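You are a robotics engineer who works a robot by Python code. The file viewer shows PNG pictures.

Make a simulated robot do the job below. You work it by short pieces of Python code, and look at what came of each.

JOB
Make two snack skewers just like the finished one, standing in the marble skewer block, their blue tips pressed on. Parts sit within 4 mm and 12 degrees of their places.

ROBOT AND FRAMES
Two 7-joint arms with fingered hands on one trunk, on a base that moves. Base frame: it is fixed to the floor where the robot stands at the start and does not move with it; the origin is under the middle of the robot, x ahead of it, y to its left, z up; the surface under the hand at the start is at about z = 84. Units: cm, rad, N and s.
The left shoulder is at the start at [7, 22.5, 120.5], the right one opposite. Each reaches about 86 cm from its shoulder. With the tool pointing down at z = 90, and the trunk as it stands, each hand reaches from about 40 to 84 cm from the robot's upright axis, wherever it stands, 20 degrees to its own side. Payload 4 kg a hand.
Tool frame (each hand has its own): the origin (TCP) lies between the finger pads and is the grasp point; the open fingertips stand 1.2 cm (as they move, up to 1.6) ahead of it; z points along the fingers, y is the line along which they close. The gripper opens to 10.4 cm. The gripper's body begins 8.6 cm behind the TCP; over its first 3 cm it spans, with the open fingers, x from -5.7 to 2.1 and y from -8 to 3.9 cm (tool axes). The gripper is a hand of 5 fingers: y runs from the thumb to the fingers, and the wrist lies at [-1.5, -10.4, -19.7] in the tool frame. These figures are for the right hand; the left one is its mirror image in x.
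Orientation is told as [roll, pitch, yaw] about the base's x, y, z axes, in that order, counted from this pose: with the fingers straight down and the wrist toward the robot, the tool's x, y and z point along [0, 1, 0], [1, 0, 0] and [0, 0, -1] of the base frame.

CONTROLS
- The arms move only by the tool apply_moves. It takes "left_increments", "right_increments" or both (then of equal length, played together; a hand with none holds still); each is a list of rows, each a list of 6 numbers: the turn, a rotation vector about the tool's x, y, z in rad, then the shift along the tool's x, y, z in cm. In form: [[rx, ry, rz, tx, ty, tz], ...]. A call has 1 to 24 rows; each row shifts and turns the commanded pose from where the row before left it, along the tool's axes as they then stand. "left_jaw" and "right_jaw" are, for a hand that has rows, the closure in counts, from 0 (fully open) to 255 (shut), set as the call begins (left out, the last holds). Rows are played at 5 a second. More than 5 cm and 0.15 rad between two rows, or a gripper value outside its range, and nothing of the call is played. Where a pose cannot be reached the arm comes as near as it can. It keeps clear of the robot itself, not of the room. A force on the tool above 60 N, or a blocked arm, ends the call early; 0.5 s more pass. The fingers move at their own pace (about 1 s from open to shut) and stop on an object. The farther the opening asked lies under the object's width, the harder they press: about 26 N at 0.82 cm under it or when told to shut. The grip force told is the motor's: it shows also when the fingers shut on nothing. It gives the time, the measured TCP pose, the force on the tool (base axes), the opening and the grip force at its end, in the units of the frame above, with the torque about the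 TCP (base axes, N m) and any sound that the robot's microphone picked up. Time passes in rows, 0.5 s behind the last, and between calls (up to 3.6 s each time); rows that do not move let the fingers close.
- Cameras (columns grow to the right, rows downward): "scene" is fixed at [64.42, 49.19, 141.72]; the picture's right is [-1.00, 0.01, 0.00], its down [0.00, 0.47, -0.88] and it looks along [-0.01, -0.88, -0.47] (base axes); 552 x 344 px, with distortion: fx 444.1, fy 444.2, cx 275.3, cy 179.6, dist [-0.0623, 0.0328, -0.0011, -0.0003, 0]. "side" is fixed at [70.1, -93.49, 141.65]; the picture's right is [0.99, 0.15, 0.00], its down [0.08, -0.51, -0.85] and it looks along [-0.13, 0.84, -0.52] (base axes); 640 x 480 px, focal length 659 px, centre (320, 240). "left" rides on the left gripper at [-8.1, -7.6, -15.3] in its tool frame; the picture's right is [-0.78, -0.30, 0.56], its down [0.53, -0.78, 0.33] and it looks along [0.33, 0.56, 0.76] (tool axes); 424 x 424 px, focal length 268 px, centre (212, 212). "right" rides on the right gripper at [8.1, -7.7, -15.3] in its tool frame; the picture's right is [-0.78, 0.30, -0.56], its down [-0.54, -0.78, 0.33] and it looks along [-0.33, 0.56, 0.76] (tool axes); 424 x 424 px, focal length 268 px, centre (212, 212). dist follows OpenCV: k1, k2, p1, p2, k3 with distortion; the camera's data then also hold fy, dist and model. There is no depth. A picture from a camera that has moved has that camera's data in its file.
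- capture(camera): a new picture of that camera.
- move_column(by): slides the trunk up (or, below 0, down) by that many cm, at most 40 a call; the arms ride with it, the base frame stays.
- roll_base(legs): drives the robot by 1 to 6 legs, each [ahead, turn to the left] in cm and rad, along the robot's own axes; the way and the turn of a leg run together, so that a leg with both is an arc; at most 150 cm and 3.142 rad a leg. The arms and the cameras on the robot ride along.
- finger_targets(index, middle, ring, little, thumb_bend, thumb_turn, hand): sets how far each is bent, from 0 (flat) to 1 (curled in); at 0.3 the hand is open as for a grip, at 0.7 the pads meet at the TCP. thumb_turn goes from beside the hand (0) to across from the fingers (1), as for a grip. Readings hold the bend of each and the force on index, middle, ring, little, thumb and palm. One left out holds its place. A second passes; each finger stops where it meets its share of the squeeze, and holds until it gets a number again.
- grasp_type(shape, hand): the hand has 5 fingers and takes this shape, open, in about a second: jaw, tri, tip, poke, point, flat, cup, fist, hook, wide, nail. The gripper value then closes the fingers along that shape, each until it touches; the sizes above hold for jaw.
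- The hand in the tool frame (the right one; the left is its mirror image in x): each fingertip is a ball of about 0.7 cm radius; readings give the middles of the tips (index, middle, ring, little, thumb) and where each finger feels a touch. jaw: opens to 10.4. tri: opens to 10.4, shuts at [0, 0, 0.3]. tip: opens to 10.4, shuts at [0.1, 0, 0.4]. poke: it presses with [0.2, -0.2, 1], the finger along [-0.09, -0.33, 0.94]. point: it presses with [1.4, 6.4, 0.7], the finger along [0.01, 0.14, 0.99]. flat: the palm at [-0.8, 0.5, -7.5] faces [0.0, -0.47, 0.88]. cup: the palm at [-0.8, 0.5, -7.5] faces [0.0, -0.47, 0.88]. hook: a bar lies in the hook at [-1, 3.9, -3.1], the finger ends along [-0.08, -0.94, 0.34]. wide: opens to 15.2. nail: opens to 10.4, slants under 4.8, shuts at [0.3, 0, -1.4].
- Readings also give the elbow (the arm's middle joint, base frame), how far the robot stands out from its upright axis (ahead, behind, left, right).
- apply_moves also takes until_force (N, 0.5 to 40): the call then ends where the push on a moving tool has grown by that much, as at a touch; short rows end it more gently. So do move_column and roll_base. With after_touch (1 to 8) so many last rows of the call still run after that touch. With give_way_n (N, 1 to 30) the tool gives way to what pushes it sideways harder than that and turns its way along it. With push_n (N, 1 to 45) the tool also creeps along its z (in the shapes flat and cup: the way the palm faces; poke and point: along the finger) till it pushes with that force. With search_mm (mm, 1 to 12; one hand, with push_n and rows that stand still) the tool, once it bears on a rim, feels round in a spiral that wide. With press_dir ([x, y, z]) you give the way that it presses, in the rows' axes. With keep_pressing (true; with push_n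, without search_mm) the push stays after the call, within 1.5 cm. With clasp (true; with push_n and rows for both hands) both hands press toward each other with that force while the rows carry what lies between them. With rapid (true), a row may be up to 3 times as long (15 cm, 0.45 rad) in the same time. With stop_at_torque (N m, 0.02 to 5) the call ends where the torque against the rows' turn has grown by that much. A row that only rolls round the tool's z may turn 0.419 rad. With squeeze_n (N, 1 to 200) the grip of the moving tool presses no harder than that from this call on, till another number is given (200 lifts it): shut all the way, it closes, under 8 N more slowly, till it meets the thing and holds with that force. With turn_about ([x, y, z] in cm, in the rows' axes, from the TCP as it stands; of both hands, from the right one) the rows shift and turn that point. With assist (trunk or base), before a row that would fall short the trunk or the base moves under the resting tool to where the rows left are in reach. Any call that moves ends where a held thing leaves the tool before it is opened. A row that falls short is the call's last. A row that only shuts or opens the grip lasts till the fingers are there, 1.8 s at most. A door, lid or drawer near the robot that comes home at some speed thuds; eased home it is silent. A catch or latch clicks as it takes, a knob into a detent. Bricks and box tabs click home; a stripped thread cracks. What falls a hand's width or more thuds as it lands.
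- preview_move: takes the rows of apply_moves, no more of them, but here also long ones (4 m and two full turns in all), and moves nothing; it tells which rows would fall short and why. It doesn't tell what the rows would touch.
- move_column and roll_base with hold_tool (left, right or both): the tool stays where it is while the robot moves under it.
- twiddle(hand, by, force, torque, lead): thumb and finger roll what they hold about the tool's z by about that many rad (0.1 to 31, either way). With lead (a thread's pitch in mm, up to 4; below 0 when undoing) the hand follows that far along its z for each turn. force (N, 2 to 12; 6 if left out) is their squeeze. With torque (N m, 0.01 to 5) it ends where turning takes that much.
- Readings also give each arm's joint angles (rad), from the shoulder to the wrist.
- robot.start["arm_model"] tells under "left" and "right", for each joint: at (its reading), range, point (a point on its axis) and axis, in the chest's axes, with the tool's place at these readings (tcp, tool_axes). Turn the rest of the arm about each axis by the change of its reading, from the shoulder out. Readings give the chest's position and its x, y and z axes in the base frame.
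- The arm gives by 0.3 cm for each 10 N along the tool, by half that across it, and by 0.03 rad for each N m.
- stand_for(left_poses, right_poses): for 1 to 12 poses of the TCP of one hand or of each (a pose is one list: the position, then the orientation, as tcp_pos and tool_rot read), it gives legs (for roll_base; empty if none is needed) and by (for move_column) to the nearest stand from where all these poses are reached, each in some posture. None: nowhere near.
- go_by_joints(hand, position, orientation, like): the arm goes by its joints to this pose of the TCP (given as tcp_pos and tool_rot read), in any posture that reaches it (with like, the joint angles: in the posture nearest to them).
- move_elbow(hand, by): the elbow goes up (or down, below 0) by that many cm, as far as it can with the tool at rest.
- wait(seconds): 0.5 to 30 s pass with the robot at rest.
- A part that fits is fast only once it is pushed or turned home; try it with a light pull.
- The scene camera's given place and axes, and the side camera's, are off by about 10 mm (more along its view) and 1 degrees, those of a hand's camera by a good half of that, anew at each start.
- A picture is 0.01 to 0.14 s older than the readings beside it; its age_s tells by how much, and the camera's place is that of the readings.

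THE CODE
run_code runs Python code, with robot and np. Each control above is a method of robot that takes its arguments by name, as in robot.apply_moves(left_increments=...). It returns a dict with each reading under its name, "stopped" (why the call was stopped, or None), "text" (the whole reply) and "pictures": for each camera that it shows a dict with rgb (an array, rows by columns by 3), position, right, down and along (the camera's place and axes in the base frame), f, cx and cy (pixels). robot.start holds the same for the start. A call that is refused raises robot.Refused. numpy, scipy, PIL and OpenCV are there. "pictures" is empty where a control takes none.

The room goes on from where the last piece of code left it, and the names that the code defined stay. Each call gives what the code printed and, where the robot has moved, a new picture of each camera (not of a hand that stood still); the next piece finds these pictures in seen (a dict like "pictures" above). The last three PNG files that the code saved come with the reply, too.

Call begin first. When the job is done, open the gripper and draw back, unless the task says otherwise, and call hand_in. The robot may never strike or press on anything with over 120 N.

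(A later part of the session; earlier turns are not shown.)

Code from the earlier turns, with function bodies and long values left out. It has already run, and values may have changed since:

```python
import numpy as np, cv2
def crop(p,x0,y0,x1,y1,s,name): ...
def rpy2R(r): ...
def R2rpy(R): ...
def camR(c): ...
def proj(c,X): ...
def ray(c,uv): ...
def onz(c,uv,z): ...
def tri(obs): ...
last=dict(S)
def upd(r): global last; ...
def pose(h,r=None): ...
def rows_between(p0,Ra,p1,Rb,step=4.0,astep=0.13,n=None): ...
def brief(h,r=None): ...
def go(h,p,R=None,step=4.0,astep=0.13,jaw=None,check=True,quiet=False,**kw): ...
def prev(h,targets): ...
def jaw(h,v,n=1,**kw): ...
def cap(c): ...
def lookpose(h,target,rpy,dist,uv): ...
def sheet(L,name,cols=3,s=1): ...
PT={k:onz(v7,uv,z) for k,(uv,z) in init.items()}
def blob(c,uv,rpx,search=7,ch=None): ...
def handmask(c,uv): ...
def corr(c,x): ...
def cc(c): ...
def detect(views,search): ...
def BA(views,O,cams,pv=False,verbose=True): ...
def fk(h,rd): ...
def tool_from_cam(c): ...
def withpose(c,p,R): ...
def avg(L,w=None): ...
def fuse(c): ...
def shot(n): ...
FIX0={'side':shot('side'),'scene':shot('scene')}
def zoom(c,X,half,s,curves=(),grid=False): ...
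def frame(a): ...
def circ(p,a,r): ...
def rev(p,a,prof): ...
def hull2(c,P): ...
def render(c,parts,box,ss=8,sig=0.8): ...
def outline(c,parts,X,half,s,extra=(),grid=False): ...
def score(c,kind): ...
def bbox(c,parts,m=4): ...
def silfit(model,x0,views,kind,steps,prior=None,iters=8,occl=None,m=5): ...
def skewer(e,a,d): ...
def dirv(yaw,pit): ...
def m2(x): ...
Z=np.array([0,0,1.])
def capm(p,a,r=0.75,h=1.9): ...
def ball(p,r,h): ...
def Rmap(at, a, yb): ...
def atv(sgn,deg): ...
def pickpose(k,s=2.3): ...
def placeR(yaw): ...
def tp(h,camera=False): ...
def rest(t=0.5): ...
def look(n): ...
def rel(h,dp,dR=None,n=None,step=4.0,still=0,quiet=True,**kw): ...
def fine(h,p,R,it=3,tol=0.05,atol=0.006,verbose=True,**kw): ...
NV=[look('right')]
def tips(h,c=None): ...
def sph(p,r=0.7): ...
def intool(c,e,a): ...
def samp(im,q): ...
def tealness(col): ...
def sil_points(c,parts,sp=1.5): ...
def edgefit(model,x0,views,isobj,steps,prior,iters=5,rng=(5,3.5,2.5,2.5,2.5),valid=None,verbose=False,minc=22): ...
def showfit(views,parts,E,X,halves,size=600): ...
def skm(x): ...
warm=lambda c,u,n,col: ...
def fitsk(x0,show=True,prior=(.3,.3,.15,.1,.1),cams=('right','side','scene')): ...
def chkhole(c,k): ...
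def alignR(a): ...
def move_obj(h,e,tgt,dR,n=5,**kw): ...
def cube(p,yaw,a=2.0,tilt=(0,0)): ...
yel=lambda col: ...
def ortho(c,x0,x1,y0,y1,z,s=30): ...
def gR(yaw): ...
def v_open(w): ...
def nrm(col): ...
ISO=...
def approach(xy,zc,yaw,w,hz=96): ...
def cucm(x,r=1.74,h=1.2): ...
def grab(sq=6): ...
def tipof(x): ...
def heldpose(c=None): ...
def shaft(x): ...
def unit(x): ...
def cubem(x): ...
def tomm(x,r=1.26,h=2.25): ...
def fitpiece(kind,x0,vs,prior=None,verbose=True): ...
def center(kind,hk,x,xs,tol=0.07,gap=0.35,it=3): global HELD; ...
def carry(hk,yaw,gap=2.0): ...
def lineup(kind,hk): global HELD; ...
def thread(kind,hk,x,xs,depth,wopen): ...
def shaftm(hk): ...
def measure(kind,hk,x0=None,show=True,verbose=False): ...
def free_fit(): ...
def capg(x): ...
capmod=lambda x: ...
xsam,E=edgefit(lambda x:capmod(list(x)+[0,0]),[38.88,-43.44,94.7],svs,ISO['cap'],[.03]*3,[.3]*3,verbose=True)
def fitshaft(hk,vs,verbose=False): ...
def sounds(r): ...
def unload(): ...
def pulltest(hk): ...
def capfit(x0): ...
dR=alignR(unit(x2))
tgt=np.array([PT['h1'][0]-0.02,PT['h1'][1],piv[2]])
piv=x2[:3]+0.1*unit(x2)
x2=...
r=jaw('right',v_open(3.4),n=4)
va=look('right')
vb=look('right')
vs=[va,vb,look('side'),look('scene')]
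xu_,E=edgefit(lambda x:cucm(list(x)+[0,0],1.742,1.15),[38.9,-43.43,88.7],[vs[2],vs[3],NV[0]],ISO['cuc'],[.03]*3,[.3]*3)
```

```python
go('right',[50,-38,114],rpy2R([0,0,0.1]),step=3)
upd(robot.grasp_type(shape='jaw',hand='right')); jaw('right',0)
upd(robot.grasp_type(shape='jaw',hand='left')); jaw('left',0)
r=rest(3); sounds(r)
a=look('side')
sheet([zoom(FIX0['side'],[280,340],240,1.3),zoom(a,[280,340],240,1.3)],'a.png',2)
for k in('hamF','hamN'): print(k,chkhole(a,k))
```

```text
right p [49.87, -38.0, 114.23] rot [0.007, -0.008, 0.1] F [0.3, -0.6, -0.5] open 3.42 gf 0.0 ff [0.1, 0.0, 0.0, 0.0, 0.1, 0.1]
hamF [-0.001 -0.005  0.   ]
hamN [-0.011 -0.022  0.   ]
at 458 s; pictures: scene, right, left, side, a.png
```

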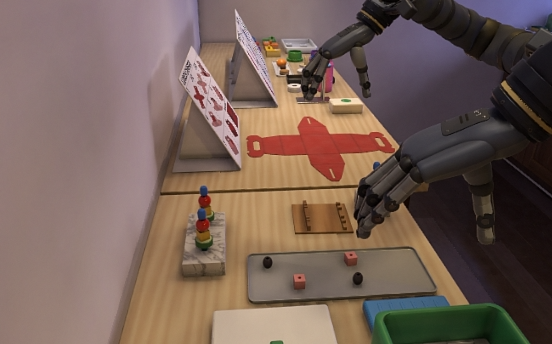

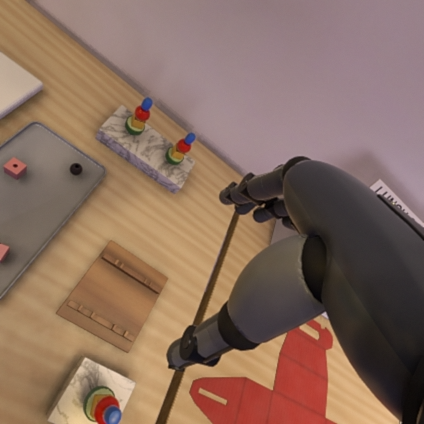

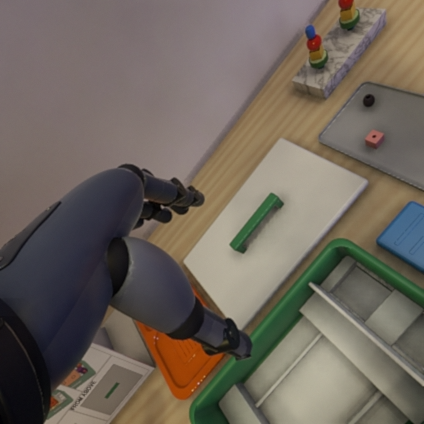

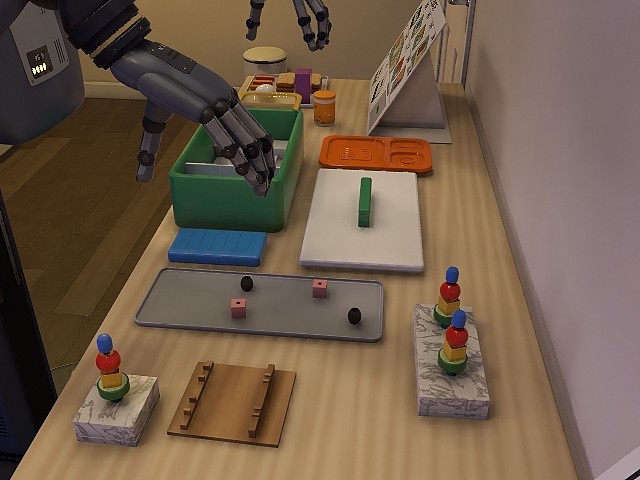

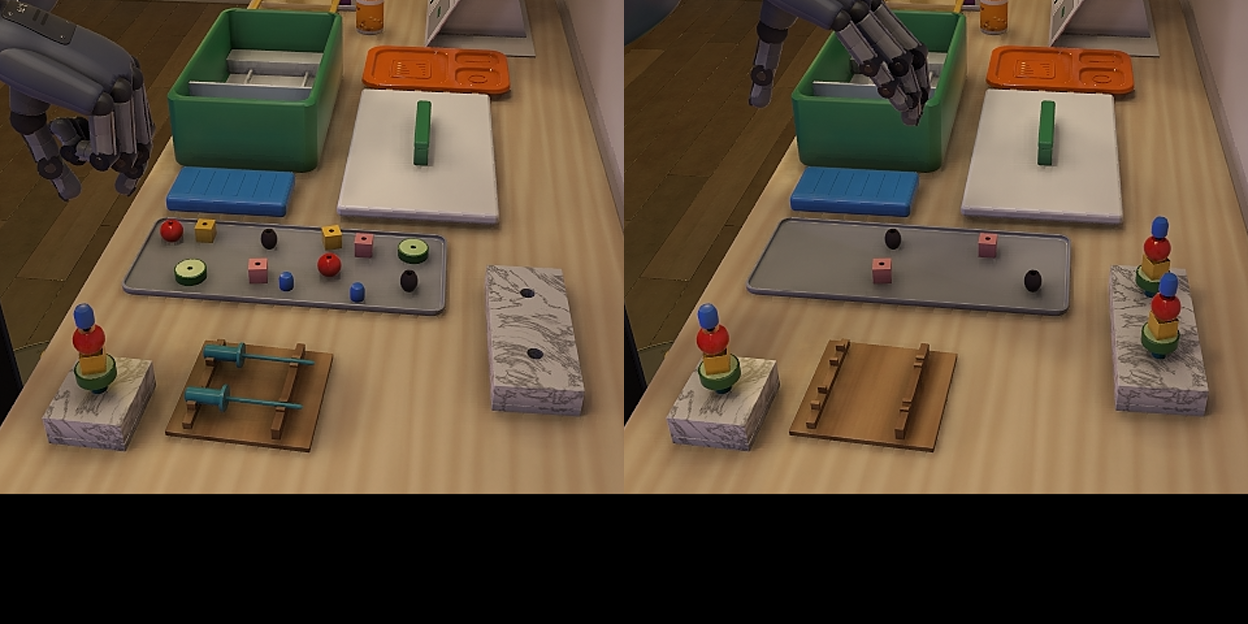

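Request:
hand_in()

```text
Handed in.
```

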